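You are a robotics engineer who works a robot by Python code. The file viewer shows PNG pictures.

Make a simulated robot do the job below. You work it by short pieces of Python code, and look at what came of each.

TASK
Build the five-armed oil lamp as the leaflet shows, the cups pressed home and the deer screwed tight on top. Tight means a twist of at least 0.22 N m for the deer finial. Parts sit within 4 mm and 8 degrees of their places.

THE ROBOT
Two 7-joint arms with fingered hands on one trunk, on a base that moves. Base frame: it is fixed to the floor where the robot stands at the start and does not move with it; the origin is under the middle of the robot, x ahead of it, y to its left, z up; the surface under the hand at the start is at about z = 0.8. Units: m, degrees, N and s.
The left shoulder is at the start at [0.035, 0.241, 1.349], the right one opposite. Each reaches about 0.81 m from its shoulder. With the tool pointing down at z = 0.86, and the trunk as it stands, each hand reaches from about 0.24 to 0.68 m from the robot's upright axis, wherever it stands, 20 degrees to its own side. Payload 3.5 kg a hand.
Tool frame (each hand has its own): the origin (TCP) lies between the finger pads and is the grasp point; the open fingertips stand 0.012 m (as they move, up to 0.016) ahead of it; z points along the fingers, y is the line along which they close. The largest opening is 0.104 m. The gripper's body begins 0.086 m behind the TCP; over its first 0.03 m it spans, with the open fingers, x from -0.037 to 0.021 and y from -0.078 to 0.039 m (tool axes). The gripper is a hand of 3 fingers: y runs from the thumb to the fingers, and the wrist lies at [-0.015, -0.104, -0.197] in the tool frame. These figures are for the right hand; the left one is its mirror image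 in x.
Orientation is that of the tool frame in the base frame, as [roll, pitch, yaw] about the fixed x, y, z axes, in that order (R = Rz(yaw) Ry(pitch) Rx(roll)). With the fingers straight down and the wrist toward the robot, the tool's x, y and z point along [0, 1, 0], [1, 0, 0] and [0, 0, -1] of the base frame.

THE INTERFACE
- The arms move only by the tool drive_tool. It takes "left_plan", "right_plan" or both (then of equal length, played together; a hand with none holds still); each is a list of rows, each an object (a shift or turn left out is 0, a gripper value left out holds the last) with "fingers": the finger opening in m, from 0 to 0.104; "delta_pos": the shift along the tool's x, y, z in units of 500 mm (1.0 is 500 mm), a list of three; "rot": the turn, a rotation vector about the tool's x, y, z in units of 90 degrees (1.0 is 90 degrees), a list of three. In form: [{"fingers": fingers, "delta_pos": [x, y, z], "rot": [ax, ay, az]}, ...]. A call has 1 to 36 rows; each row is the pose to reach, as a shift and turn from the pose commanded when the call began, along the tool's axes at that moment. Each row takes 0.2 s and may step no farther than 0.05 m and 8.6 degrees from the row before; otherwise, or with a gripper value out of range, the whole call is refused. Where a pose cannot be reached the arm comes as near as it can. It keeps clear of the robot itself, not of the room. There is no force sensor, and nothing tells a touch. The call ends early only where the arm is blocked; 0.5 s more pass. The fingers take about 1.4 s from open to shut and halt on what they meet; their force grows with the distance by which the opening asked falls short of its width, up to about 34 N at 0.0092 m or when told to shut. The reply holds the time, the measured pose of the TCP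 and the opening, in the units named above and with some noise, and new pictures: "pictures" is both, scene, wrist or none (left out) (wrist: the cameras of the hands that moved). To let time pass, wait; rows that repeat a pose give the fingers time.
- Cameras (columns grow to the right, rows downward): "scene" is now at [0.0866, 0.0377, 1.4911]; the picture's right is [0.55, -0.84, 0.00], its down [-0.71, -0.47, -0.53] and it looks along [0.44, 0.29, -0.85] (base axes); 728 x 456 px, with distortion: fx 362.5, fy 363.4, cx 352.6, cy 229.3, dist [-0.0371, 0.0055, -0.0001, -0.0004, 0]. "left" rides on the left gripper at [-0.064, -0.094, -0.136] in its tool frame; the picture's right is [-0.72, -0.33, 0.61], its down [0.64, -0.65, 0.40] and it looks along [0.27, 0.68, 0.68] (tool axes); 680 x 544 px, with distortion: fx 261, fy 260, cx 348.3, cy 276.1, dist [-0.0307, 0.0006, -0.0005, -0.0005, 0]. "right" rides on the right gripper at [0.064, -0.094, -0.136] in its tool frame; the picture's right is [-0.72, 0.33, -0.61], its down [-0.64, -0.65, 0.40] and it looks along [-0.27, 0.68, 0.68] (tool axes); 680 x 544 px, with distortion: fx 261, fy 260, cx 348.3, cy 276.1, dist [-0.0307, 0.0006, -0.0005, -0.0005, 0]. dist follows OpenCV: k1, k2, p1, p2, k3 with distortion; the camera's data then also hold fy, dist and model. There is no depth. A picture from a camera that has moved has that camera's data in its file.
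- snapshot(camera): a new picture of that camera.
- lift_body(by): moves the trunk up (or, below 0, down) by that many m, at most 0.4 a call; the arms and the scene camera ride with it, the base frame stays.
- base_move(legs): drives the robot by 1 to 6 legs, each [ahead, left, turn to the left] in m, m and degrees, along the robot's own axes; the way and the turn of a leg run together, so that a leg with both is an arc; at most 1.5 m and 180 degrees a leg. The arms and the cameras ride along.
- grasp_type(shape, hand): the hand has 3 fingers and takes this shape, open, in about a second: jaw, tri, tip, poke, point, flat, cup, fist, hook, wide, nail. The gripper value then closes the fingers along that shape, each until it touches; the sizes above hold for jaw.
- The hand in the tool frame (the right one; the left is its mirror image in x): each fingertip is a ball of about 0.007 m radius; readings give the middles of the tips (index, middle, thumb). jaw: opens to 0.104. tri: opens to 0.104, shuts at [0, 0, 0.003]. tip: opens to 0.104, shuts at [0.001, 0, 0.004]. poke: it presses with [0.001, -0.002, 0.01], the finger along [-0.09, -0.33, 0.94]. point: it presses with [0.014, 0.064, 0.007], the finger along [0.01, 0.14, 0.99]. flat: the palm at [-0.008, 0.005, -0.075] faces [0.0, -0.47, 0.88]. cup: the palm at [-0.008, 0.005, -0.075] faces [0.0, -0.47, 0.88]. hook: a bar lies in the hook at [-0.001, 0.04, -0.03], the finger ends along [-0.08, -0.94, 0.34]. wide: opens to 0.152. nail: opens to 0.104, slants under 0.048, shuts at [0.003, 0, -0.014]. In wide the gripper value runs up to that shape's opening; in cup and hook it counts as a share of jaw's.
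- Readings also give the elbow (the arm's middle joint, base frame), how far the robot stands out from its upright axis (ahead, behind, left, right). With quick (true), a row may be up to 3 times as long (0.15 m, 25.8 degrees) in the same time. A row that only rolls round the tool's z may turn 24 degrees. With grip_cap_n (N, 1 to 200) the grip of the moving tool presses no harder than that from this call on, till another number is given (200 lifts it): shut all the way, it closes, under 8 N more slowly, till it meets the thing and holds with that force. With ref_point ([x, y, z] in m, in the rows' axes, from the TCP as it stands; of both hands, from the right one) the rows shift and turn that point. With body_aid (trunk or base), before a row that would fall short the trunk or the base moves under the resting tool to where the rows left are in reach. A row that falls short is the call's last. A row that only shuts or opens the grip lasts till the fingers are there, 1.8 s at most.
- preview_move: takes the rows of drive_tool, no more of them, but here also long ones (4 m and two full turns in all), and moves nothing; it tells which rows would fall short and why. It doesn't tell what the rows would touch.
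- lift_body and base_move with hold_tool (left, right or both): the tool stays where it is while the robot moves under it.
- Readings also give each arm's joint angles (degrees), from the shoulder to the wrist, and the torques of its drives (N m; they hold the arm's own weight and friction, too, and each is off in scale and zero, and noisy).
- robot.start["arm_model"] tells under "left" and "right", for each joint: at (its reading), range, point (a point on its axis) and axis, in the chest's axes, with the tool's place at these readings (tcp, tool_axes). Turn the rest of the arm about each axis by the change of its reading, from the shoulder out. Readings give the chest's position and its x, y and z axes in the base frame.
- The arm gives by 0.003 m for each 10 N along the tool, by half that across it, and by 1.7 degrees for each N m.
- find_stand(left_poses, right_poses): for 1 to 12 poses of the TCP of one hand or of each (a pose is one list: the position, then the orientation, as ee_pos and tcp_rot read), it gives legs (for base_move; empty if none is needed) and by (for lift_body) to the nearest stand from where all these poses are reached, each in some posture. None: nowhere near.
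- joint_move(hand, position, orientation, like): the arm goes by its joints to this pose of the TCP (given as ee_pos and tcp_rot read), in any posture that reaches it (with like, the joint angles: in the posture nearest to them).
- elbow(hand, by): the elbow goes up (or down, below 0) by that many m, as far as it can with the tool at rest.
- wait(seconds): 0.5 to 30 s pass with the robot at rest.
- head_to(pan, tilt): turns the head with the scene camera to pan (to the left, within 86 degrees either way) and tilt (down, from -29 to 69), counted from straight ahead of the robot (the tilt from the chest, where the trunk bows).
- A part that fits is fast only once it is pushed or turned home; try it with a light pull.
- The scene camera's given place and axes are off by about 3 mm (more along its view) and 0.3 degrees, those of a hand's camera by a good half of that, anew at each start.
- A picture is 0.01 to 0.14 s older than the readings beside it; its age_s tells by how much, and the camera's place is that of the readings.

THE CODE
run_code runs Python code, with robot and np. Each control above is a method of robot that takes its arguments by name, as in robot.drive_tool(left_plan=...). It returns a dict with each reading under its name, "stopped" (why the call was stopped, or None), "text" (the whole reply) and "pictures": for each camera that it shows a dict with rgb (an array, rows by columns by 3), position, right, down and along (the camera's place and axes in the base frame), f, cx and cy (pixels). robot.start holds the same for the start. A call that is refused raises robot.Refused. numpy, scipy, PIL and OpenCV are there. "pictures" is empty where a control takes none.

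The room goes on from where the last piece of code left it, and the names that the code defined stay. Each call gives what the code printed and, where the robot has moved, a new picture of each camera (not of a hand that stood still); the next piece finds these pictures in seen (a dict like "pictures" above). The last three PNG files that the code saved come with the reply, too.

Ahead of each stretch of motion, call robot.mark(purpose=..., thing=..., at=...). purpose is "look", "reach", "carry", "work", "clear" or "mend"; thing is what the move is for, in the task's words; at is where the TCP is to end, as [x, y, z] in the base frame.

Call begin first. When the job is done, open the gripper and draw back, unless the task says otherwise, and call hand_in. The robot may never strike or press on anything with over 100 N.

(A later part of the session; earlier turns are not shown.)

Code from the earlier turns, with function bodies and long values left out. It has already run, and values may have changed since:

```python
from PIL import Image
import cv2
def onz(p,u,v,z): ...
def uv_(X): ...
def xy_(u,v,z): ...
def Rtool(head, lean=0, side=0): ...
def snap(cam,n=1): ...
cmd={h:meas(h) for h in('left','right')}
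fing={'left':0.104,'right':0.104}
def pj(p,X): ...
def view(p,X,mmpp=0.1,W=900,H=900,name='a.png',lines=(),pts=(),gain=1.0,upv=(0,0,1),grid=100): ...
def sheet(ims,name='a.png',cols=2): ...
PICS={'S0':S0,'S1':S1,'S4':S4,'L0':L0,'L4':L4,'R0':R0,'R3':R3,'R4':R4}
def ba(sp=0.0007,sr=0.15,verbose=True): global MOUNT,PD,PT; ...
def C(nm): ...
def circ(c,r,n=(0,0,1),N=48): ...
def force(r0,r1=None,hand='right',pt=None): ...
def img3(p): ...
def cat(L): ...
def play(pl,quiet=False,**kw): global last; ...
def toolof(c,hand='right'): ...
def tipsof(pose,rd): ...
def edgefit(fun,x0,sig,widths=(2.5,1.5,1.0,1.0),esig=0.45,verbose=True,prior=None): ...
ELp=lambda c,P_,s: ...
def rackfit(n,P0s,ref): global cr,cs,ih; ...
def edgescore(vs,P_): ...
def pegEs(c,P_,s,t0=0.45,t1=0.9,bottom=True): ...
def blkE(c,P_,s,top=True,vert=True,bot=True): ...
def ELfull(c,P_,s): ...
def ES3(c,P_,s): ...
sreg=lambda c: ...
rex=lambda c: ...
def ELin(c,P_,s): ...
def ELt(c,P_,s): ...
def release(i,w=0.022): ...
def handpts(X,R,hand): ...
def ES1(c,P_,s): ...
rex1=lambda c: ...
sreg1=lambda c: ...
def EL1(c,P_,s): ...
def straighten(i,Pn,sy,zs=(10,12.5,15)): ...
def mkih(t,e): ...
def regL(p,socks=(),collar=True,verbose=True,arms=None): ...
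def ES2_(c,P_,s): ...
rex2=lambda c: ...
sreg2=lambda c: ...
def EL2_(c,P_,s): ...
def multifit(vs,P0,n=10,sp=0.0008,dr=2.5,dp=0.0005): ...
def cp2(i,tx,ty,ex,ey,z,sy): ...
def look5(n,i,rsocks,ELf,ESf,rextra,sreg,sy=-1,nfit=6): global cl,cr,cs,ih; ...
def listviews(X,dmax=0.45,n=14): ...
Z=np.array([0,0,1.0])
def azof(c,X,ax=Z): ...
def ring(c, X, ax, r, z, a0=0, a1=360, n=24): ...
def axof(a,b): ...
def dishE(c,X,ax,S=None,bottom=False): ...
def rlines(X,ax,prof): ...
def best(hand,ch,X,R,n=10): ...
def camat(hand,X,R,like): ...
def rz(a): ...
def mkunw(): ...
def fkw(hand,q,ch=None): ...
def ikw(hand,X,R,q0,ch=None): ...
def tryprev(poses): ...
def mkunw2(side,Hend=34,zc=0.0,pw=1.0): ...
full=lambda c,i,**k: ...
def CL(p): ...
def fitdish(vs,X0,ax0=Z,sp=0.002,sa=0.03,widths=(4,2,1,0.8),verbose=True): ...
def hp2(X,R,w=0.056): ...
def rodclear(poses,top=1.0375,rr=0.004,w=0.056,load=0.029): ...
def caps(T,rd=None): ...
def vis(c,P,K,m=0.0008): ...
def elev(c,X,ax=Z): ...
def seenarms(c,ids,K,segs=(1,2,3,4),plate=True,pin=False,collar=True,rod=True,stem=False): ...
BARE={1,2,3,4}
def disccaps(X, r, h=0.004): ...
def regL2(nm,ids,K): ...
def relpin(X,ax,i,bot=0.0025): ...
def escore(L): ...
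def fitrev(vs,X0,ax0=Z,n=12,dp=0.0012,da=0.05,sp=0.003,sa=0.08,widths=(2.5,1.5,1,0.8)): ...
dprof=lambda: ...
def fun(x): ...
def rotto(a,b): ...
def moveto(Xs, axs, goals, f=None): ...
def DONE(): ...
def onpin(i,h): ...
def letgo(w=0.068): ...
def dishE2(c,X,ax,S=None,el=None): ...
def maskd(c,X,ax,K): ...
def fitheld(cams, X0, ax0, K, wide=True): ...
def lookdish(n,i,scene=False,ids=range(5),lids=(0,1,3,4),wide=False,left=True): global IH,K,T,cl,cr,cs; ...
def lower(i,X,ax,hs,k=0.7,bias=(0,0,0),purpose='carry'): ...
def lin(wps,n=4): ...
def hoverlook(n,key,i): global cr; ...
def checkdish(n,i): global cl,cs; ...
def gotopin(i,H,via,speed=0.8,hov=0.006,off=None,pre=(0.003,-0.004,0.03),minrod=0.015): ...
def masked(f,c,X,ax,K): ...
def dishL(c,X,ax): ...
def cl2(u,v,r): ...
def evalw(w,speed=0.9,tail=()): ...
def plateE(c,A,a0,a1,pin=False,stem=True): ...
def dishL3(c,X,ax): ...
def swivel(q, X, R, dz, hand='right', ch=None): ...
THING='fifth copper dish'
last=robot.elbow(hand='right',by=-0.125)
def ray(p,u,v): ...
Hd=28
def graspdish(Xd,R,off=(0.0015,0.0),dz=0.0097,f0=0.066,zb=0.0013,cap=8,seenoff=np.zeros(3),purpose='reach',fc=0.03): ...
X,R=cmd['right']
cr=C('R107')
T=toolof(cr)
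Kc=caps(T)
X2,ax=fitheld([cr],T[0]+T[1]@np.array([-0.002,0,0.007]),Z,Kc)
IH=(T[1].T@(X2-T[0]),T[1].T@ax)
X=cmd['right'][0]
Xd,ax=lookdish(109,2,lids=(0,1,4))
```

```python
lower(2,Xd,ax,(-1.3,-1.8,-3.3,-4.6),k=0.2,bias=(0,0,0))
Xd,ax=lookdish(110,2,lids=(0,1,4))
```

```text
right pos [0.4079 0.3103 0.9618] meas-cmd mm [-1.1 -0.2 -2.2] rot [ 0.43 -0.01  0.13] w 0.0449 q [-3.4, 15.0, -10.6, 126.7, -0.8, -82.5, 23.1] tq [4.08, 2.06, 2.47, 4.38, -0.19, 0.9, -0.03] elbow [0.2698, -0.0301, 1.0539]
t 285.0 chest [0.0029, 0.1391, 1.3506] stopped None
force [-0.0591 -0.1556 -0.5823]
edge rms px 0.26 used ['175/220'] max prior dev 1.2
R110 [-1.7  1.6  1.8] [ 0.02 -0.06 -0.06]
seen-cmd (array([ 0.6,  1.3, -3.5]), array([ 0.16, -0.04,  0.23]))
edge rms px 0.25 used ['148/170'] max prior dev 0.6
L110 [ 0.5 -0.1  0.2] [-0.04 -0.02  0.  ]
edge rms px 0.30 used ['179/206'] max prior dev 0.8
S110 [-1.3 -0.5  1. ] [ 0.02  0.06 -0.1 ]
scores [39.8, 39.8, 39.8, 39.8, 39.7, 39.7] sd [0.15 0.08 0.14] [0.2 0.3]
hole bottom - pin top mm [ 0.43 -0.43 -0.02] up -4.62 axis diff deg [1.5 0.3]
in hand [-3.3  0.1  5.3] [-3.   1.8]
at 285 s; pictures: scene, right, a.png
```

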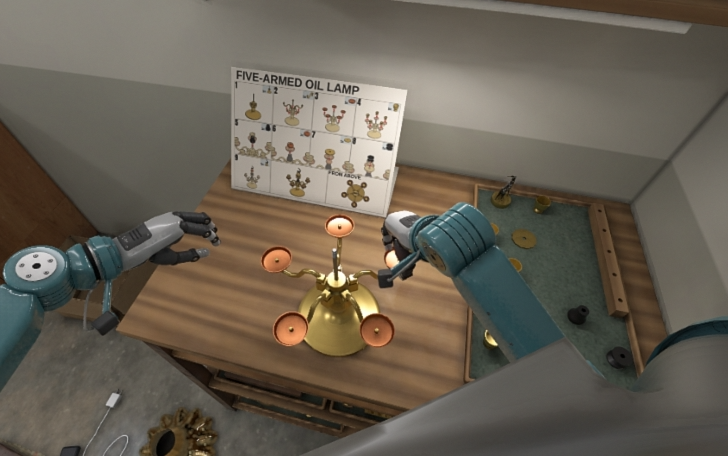

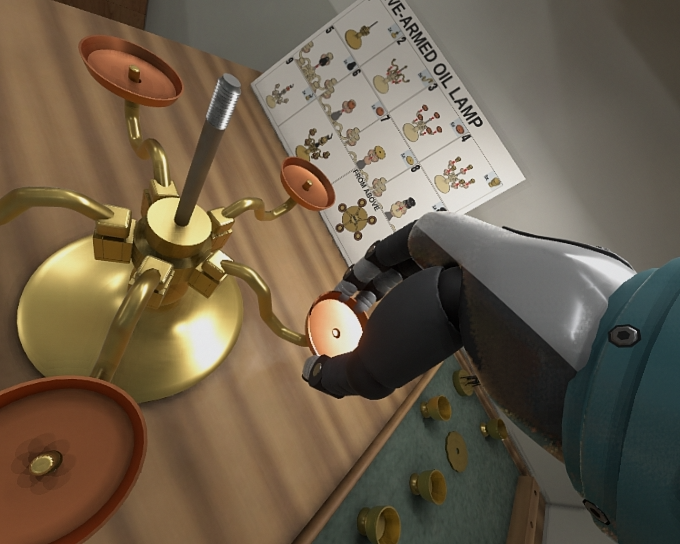

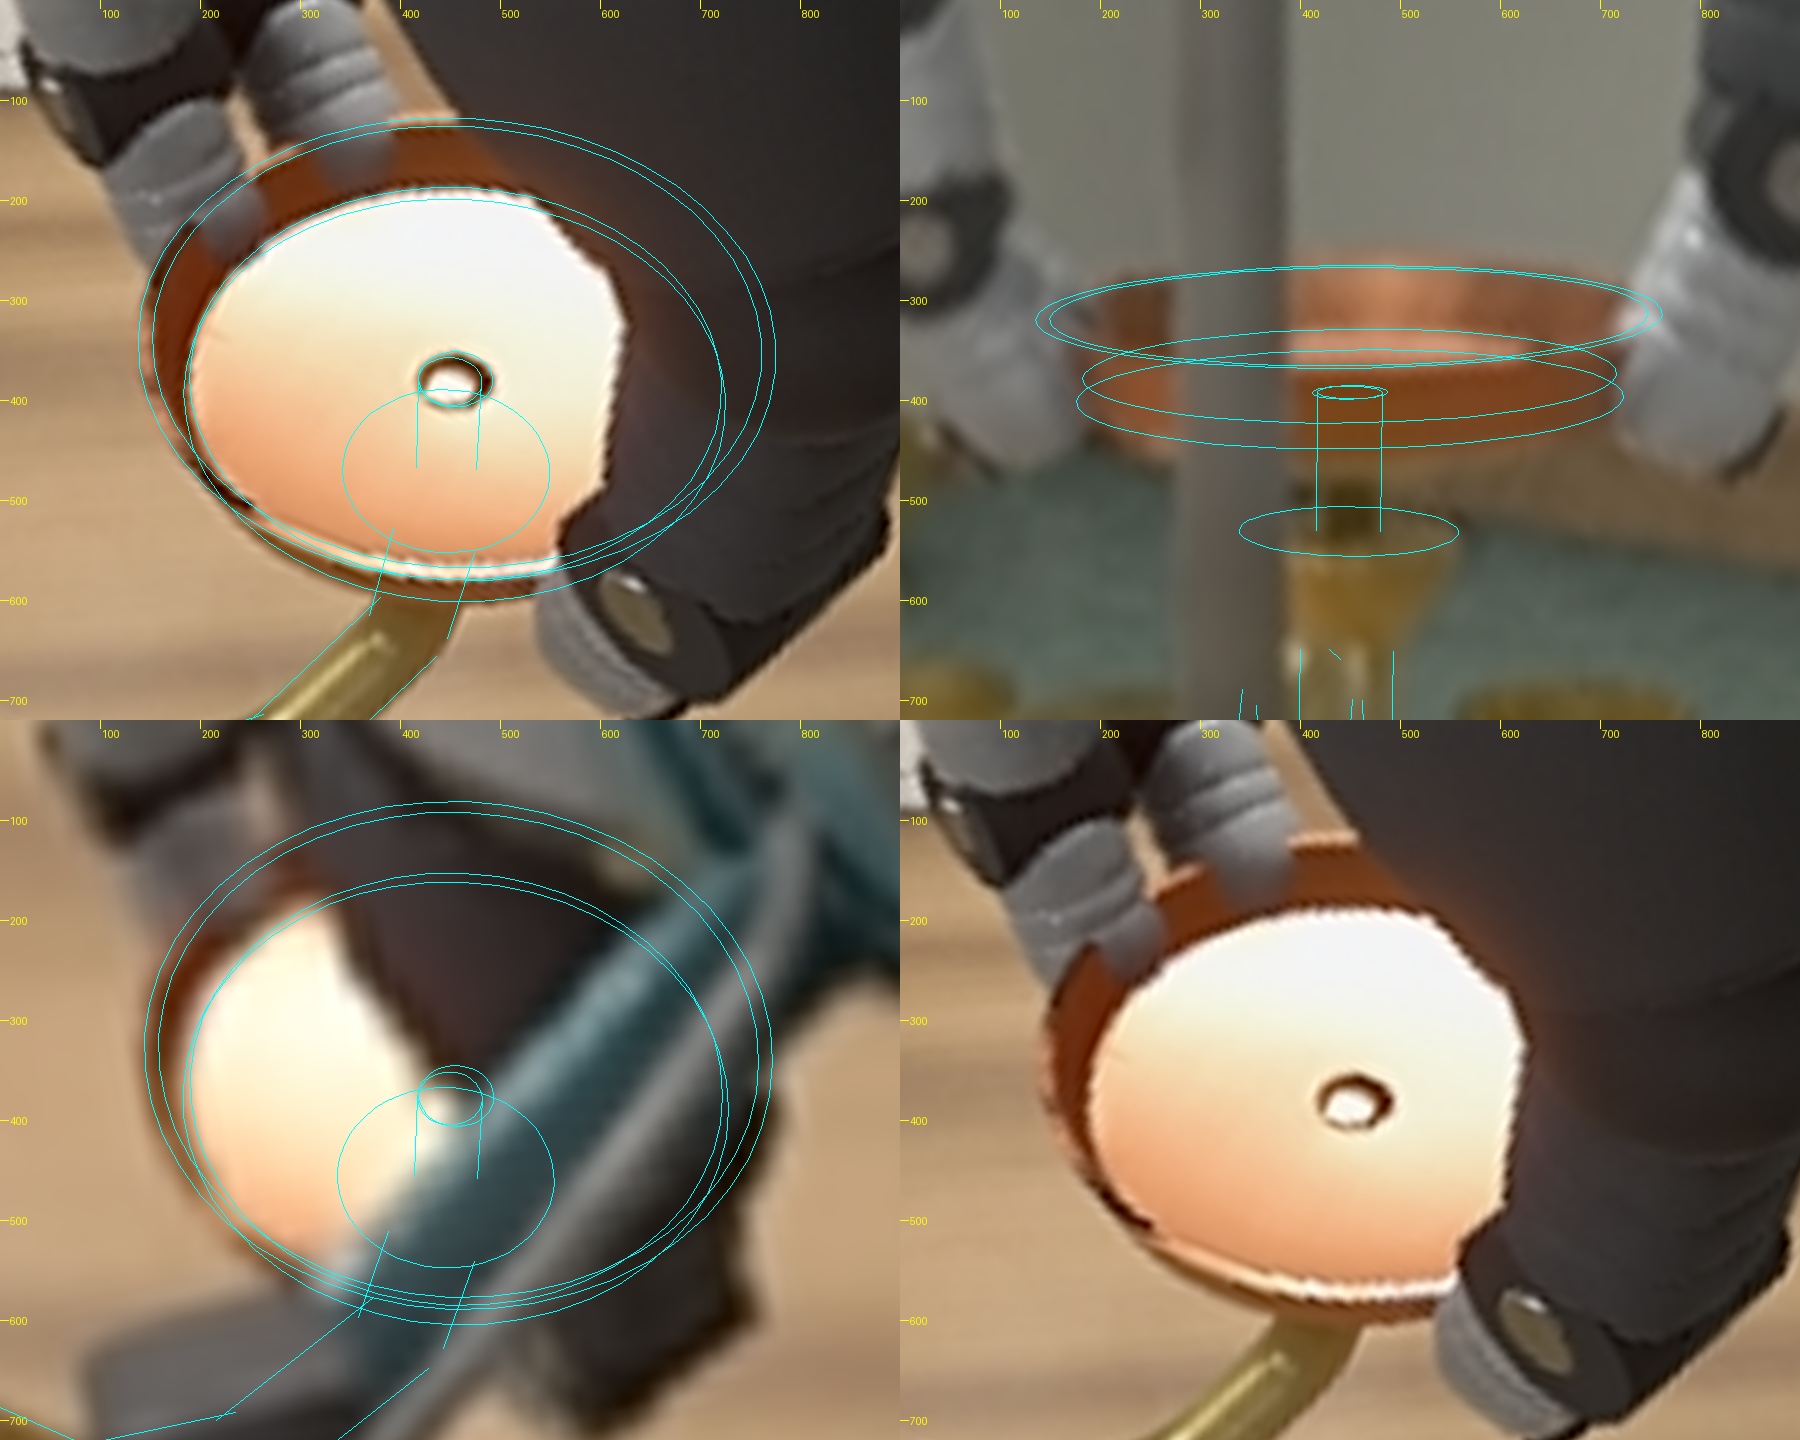

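```python
lower(2,Xd,ax,(-8,-11.5,-13.2),k=0.2,bias=(0.1,-0.1,0)); BARE.discard(2)
Xd,ax=lookdish(111,2,lids=(0,1,4))
o_=PT['lbl']; ex_=PT['lbr']-PT['lbl']; Wd=np.linalg.norm(ex_); ex_/=Wd; ey_=PT['ltl']-PT['lbl']; ey_-=ex_*(ey_@ex_); Hh=np.linalg.norm(ey_); ey_/=Hh
def leaf(c,x0,x1,y0,y1,mmpp):
    W=int((x1-x0)*1000/mmpp);H=int((y1-y0)*1000/mmpp); gx,gy=np.meshgrid(x0+np.arange(W)*mmpp/1000,y1-np.arange(H)*mmpp/1000)
    m=pj(c,o_+gx[...,None]*ex_+gy[...,None]*ey_).astype(np.float32); img=np.clip(cv2.remap(img3(c).astype(np.float32),m[...,0],m[...,1],cv2.INTER_CUBIC),0,255); return Image.fromarray((255*(img/255)**(1/1.3)).astype(np.uint8))
leaf(C('R105'),-0.01,Wd+0.01,-0.01,Hh+0.01,0.23).save('b.png')
```

```text
right pos [0.4075 0.3105 0.953 ] meas-cmd mm [-0.9 -0.5 -2.5] rot [-0.18 -0.02  0.14] w 0.0448 q [-3.8, 14.8, -11.2, 125.2, -1.8, -81.0, 23.3] tq [4.82, 1.7, 2.27, 4.48, -0.07, 0.77, -0.07] elbow [0.2653, -0.0282, 1.0565]
t 286.1 chest [0.0029, 0.139, 1.3506] stopped None
force [ 0.9359  0.8161 -0.8229]
edge rms px 0.29 used ['167/212'] max prior dev 1.1
R111 [-1.1  0.3  1.7] [ 0.02  0.07 -0.08]
seen-cmd (array([ 1.1,  1.5, -4. ]), array([-0.25, -0.06,  0.23]))
edge rms px 0.25 used ['150/170'] max prior dev 0.6
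L111 [ 0.4 -0.2  0.1] [-0.04 -0.02  0.01]
edge rms px 0.32 used ['179/202'] max prior dev 0.7
S111 [-0.9 -1.   0.4] [-0.04  0.07  0.06]
scores [37.7, 37.6, 37.6, 37.6, 37.6, 34.1] sd [0.17 0.08 0.16] [0.3 0.4]
hole bottom - pin top mm [ 0.82 -0.01 -0.02] up -13.16 axis diff deg [1.1 0.3]
in hand [-3.6  0.3  4.8] [-3.2  1.5]
at 286 s; pictures: scene, right, a.png, b.png
```

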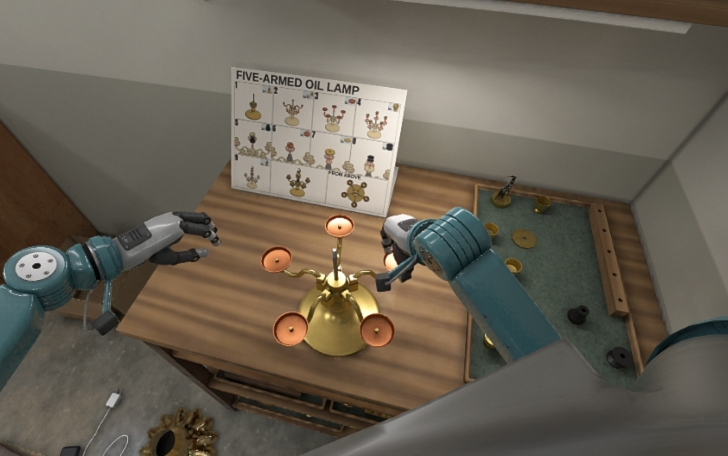

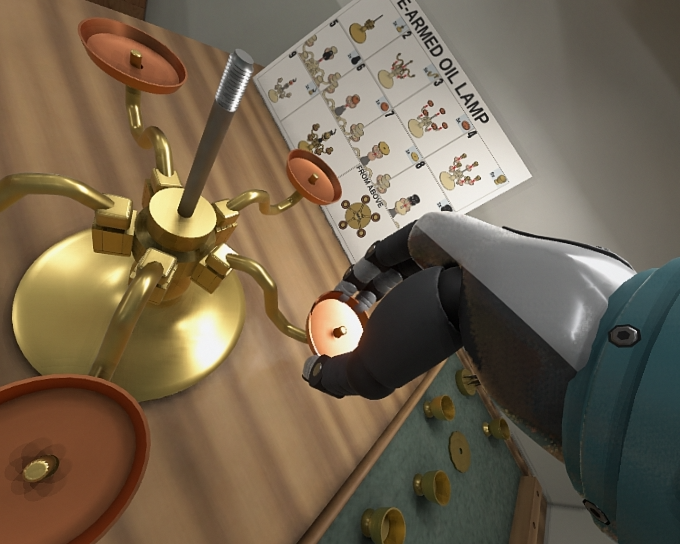

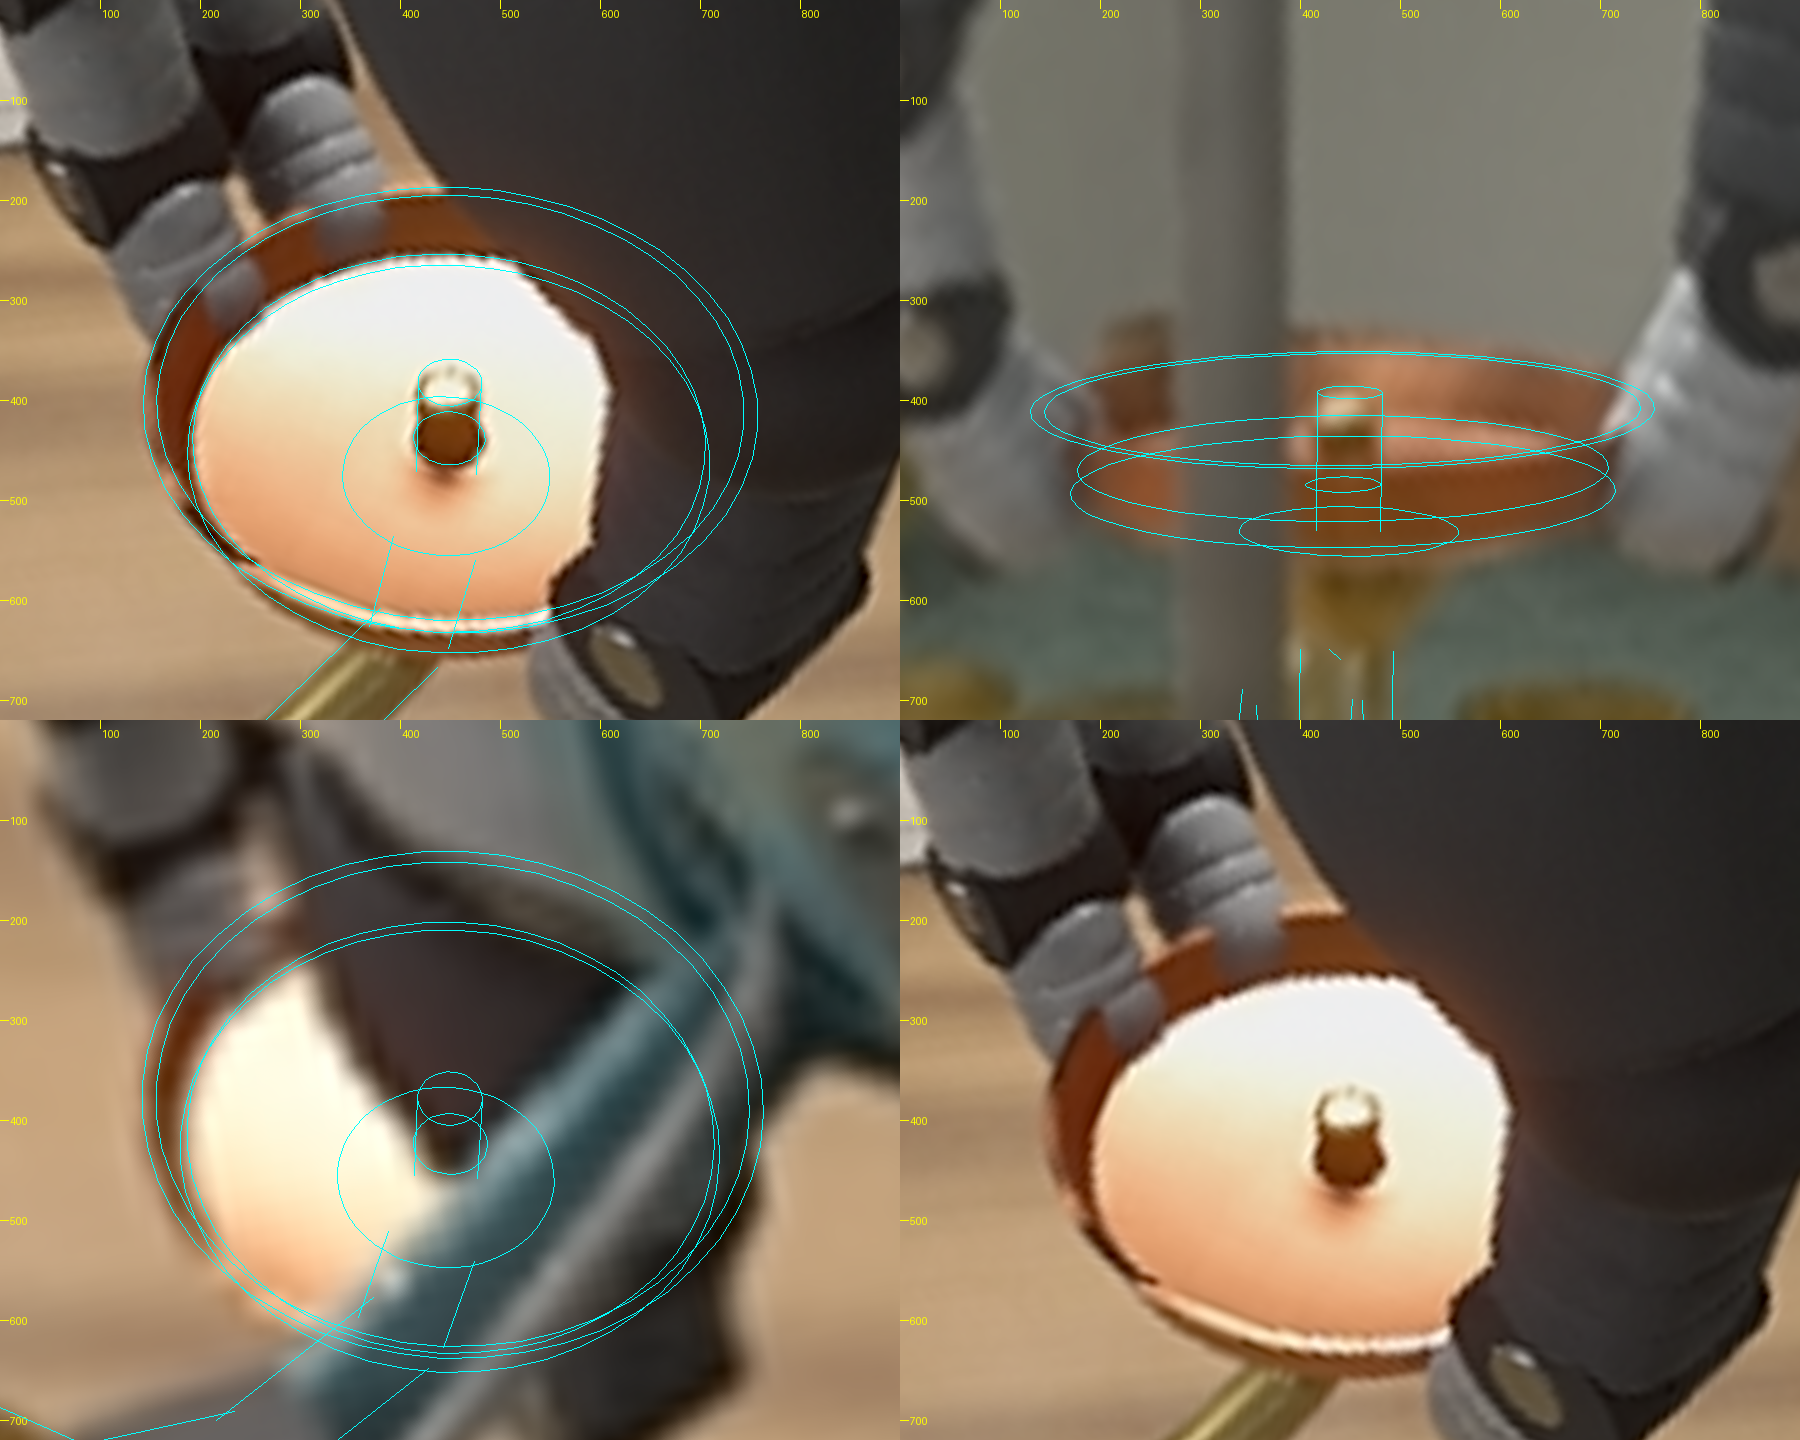

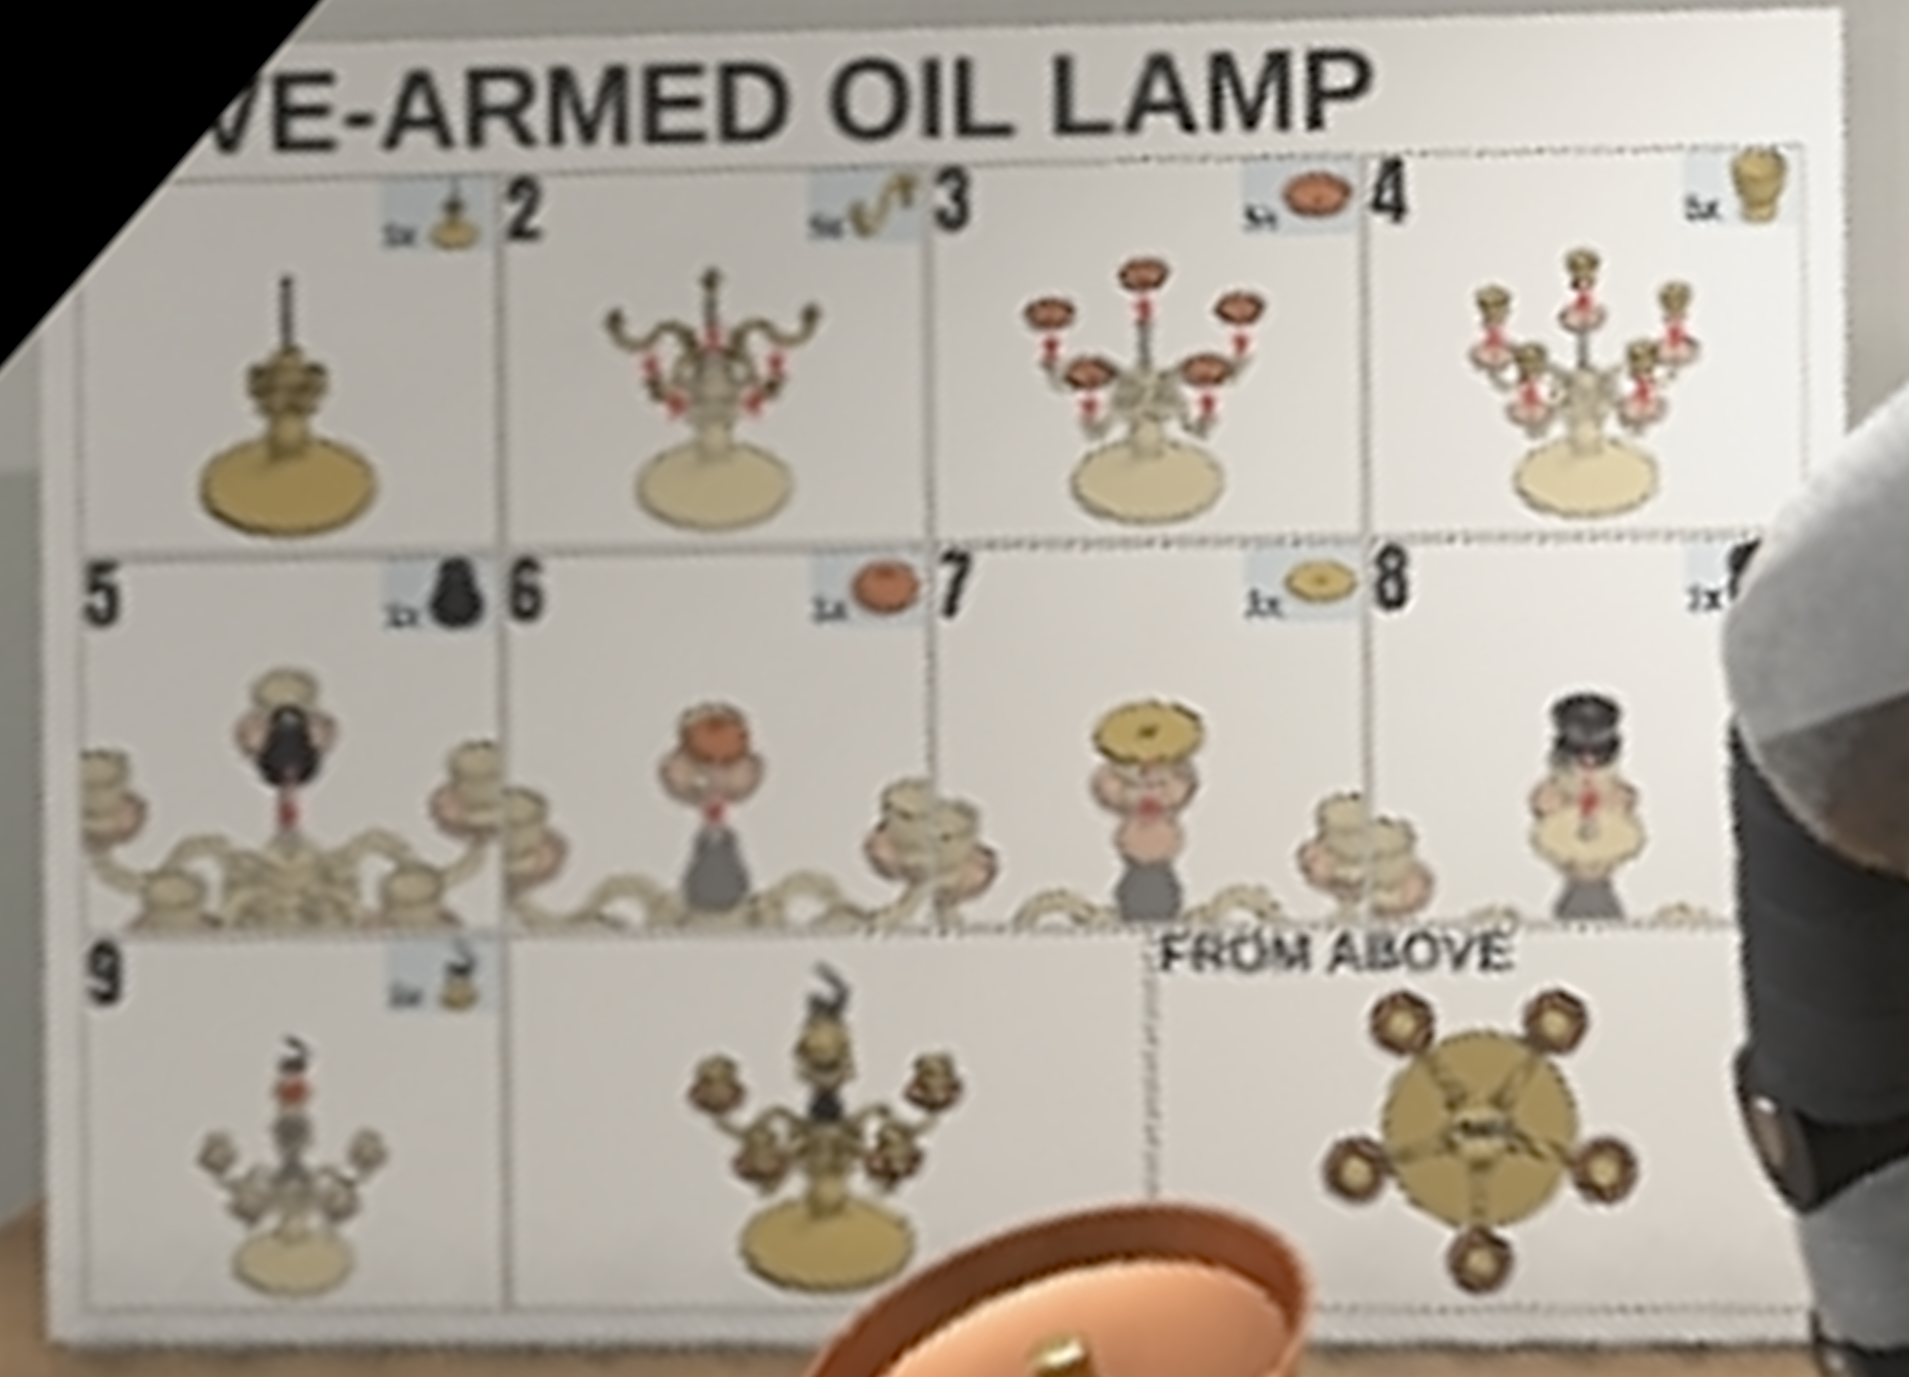

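```python
def sil(c,X,ax,prof,sides=(1,-1)):
    # prof: rows r,z,dr/dz (mm); outline points of a turned body
    prof=np.array(prof,float); v=c['position']-X; h=v@ax; e1=v-h*ax; D=np.linalg.norm(e1); e1=e1/D; e2=np.cross(ax,e1)
    r,z,s=prof[:,0]/1000,prof[:,1]/1000,prof[:,2]; cp=np.clip((r+s*(h-z))/D,-0.97,0.97); sp=np.sqrt(1-cp*cp); P=[];Tn=[]
    for sd in sides:
        rad=cp[:,None]*e1+sd*sp[:,None]*e2; p=X+r[:,None]*rad+z[:,None]*ax; n=rad-s[:,None]*ax; t=np.cross(n,c['position']-p); P.append(p); Tn.append(t/np.linalg.norm(t,axis=1)[:,None])
    return np.concatenate(P),np.concatenate(Tn)
# cup: rim out r, rim in r, height, bowl r at 12 and 18 mm below the rim, foot r, foot z, floor r, floor depth
CS=np.array([18.3,16.8,35.5,16.6,14.5,11.5,1.5,12.5,19.0])
def bowl(S,n=8,d0=2.5,d1=17):
    d=np.linspace(d0,d1,n); co=np.polyfit([0,12,18],[S[0],S[3],S[4]],2); return np.c_[np.polyval(co,d),S[2]-d,-np.polyval(np.polyder(co),d)]
def cupE(c,X,ax,S=None,el=None):
    S=CS if S is None else S; el=elev(c,X+ax*0.02,ax) if el is None else el
    L=[ring(c,X,ax,S[0],S[2],n=36),ring(c,X,ax,S[1],S[2],n=30) if el>25 else ring(c,X,ax,S[1],S[2],120,240,10),sil(c,X,ax,bowl(S))]
    if el<57: L.append(ring(c,X,ax,S[5],S[6],-75 if el<42 else -55,75 if el<42 else 55,16))
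    return cat(L)
def cuplines(c,X,ax,S=None):
    S=CS if S is None else S; p=sil(c,X,ax,bowl(S,10,0,19))[0]; return [circ(X+ax*S[2]/1000,S[0]/1000,ax),circ(X+ax*S[2]/1000,S[1]/1000,ax),circ(X+ax*S[6]/1000,S[5]/1000,ax),p[:10],p[10:]]
ZT=0.8085
CP={'c1':xy_(0.439,-0.042,ZT),'c2':xy_(0.520,-0.046,ZT),'c3':xy_(0.606,-0.080,ZT),'c4':xy_(0.695,-0.033,ZT),'c5':xy_(0.822,-0.157,ZT)}
CP={k:np.array(v) for k,v in CP.items()}
for k in CP: print(k,listviews(CP[k]+[0,0,0.02],0.36,12))
cv=[('R21','c1'),('R93','c1'),('R106','c1'),('R84','c2'),('R85','c2'),('R106','c2'),('R7','c3'),('R89','c3'),('R85','c3'),('R89','c4'),('R56','c5'),('R73','c5')]
sheet([view(C(n),CP[k]+[0,0,0.018],0.13,500,480,None,gain=1.3,lines=cuplines(C(n),CP[k],Z))['im'] for n,k in cv],'a.png',4)
```

```text
c1 ['R85:138/az-102/el69', 'R84:168/az-101/el73', 'R21:175/az62/el35', 'R20:175/az62/el35', 'R18:180/az62/el36', 'R19:180/az62/el36', 'R16:190/az62/el41', 'R17:191/az62/el41', 'R22:194/az61/el42', 'R107:237/az-109/el42', 'R106:239/az-109/el42', 'R93:244/az-120/el41']
c2 ['R16:163/az96/el50', 'R17:163/az96/el49', 'R22:166/az95/el51', 'R85:172/az-141/el49', 'R84:196/az-141/el55', 'R10:275/az88/el53', 'R107:281/az-126/el34', 'R99:284/az-99/el25', 'R106:284/az-126/el34', 'R93:296/az-133/el33', 'R98:299/az-99/el30', 'R80:345/az100/el49']
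c3 ['R89:181/az-144/el63', 'R7:218/az-113/el48', 'R85:232/az-160/el34', 'R5:237/az-113/el43', 'R6:242/az-114/el44', 'R84:250/az-160/el40', 'R8:254/az-113/el55', 'R4:293/az-120/el54', 'R99:307/az-118/el23', 'R98:321/az-117/el28', 'R107:334/az-141/el28', 'R106:336/az-141/el29']
c4 ['R89:244/az-138/el41', 'R65:304/az-112/el41', 'R85:313/az-151/el24', 'R5:315/az-120/el31', 'R6:319/az-121/el32', 'R8:320/az-121/el40', 'R84:327/az-151/el29', 'R38:352/az-114/el58']
c5 ['R56:175/az-133/el52', 'R55:186/az-131/el55', 'R40:213/az-141/el43', 'R41:214/az-142/el43', 'R39:222/az-141/el45', 'R42:226/az-142/el45', 'R57:263/az-151/el46', 'R73:263/az-148/el32', 'R72:272/az-147/el34', 'R72b:273/az-147/el34', 'R74:298/az-148/el42', 'R64:315/az-151/el26']
at 286 s; pictures: a.png
```

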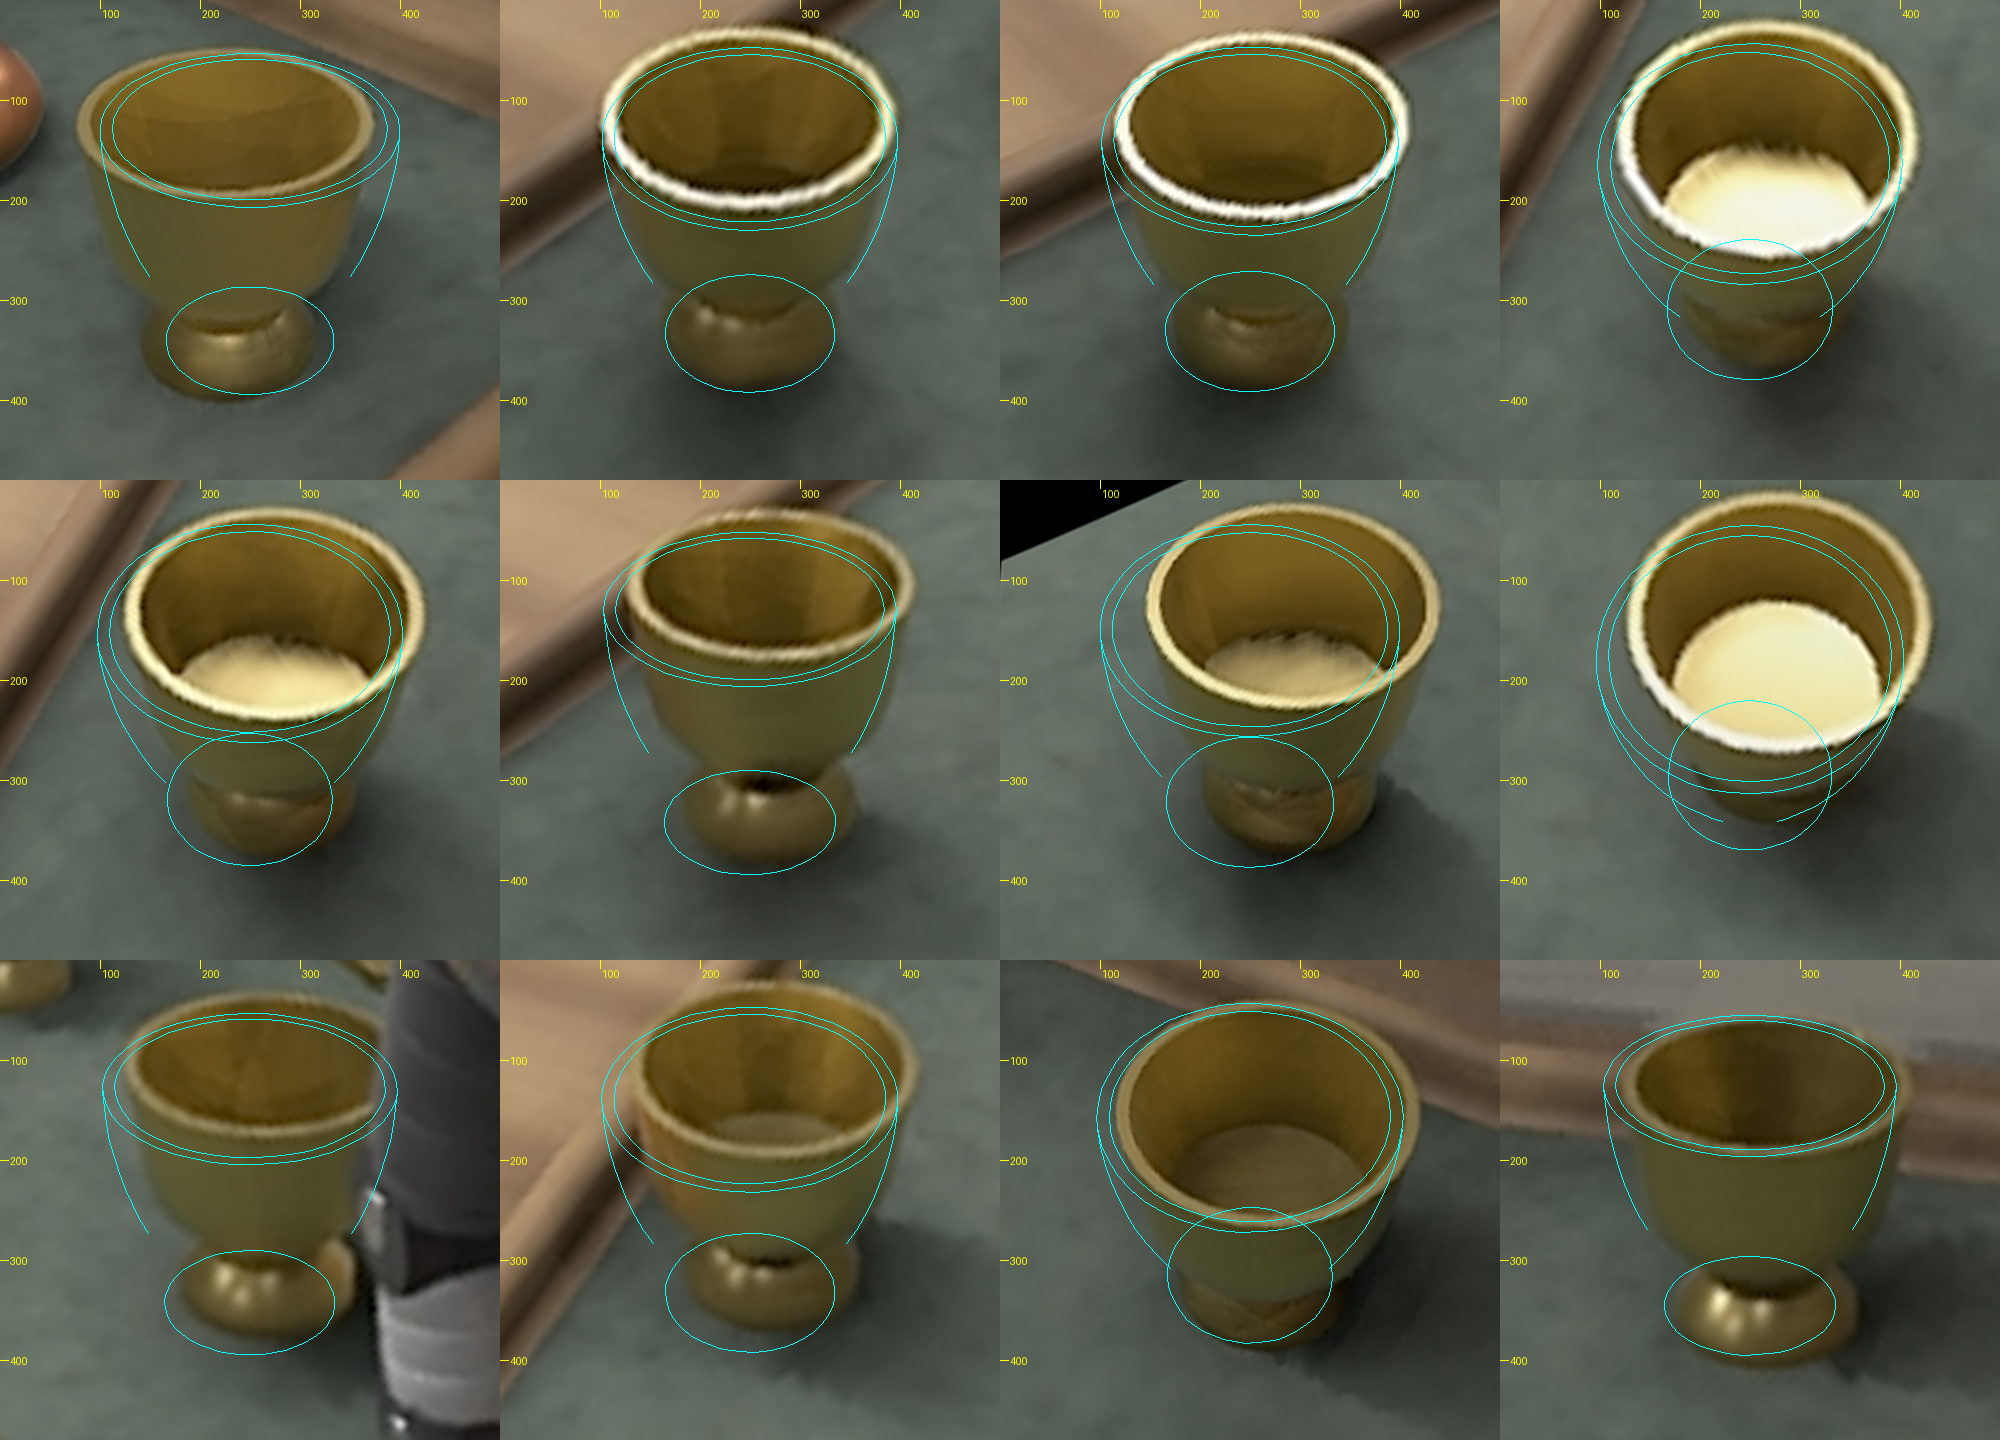

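```python
def slide(c,f,X,ax,span=0.007,step=0.0005):
    best=None
    for a in np.arange(-span,span+1e-9,step):
        for b in np.arange(-span,span+1e-9,step):
            d=a*c['right']+b*c['down']; s=escore([(c,*f(c,X+d,ax))])
            if best is None or s>best[0]: best=(s,d)
    return X+best[1]
CS=np.array([18.2,16.7,37.0,16.3,14.2,11.7,1.5,12.5,19.0])
cc=[C(n) for n,k in cv]; els=[elev(c,CP[k]+[0,0,0.02]) for c,(n,k) in zip(cc,cv)]
X0s=[onz(c,*pj(c,slide(c,lambda c,X,ax:cupE(c,X,ax,el=e),CP[k],Z,step=0.0007)),ZT) for c,e,(n,k) in zip(cc,els,cv)]
def fun(x): return [(c,*cupE(c,X0+[x[9+2*j],x[10+2*j],0],Z,x[:9],el=e)) for j,(c,e,X0) in enumerate(zip(cc,els,X0s))]
x,sd=edgefit(fun,np.r_[CS,np.zeros(24)],np.r_[[1.0]*9,[0.002]*24],widths=(2.5,1.5,1,0.8,0.8)); CS=x[:9]; print(CS,sd[:9])
Xs=[X0+[x[9+2*j],x[10+2*j],0] for j,X0 in enumerate(X0s)]
for (n,k),X_ in zip(cv,Xs): print(n,k,X_)
for k in CP: CP[k]=np.mean([X_ for (n,kk),X_ in zip(cv,Xs) if kk==k],axis=0); print(k,CP[k],uv_(CP[k]))
sheet([view(c,X_+[0,0,0.018],0.11,500,480,None,gain=1.3,lines=cuplines(c,X_,Z))['im'] for c,X_ in zip(cc,Xs)],'a.png',4)
```

```text
edge rms px 0.27 used ['71/98', '80/98', '58/98', '70/98', '69/98', '70/98', '58/98', '48/82', '70/98', '83/98', '59/98', '74/98'] max prior dev 1.0
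[17.1818 16.1436 37.6975 16.1091 15.1116 11.4217  2.1884 12.5    19.    ] [0.0432 0.0441 0.272  0.0531 0.0952 0.1037 0.3869 1.     1.    ]
R21 c1 [0.4324 0.1037 0.8085]
R93 c1 [0.4291 0.104  0.8085]
R106 c1 [0.4301 0.1022 0.8085]
R84 c2 [0.5091 0.1251 0.8085]
R85 c2 [0.5088 0.1239 0.8085]
R106 c2 [0.5108 0.1267 0.8085]
R7 c3 [0.604  0.1209 0.8085]
R89 c3 [0.6033 0.1208 0.8085]
R85 c3 [0.6017 0.1205 0.8085]
R89 c4 [0.6718 0.1949 0.8085]
R56 c5 [0.8285 0.1163 0.8085]
R73 c5 [0.826  0.1152 0.8085]
c1 [0.4305 0.1033 0.8085] [ 0.4407 -0.0425  0.8085]
c2 [0.5096 0.1252 0.8085] [ 0.5226 -0.0475  0.8085]
c3 [0.603  0.1207 0.8085] [ 0.6095 -0.0822  0.8085]
c4 [0.6718 0.1949 0.8085] [ 0.6986 -0.0344  0.8085]
c5 [0.8273 0.1157 0.8085] [ 0.8199 -0.1599  0.8085]
at 286 s; pictures: a.png
```

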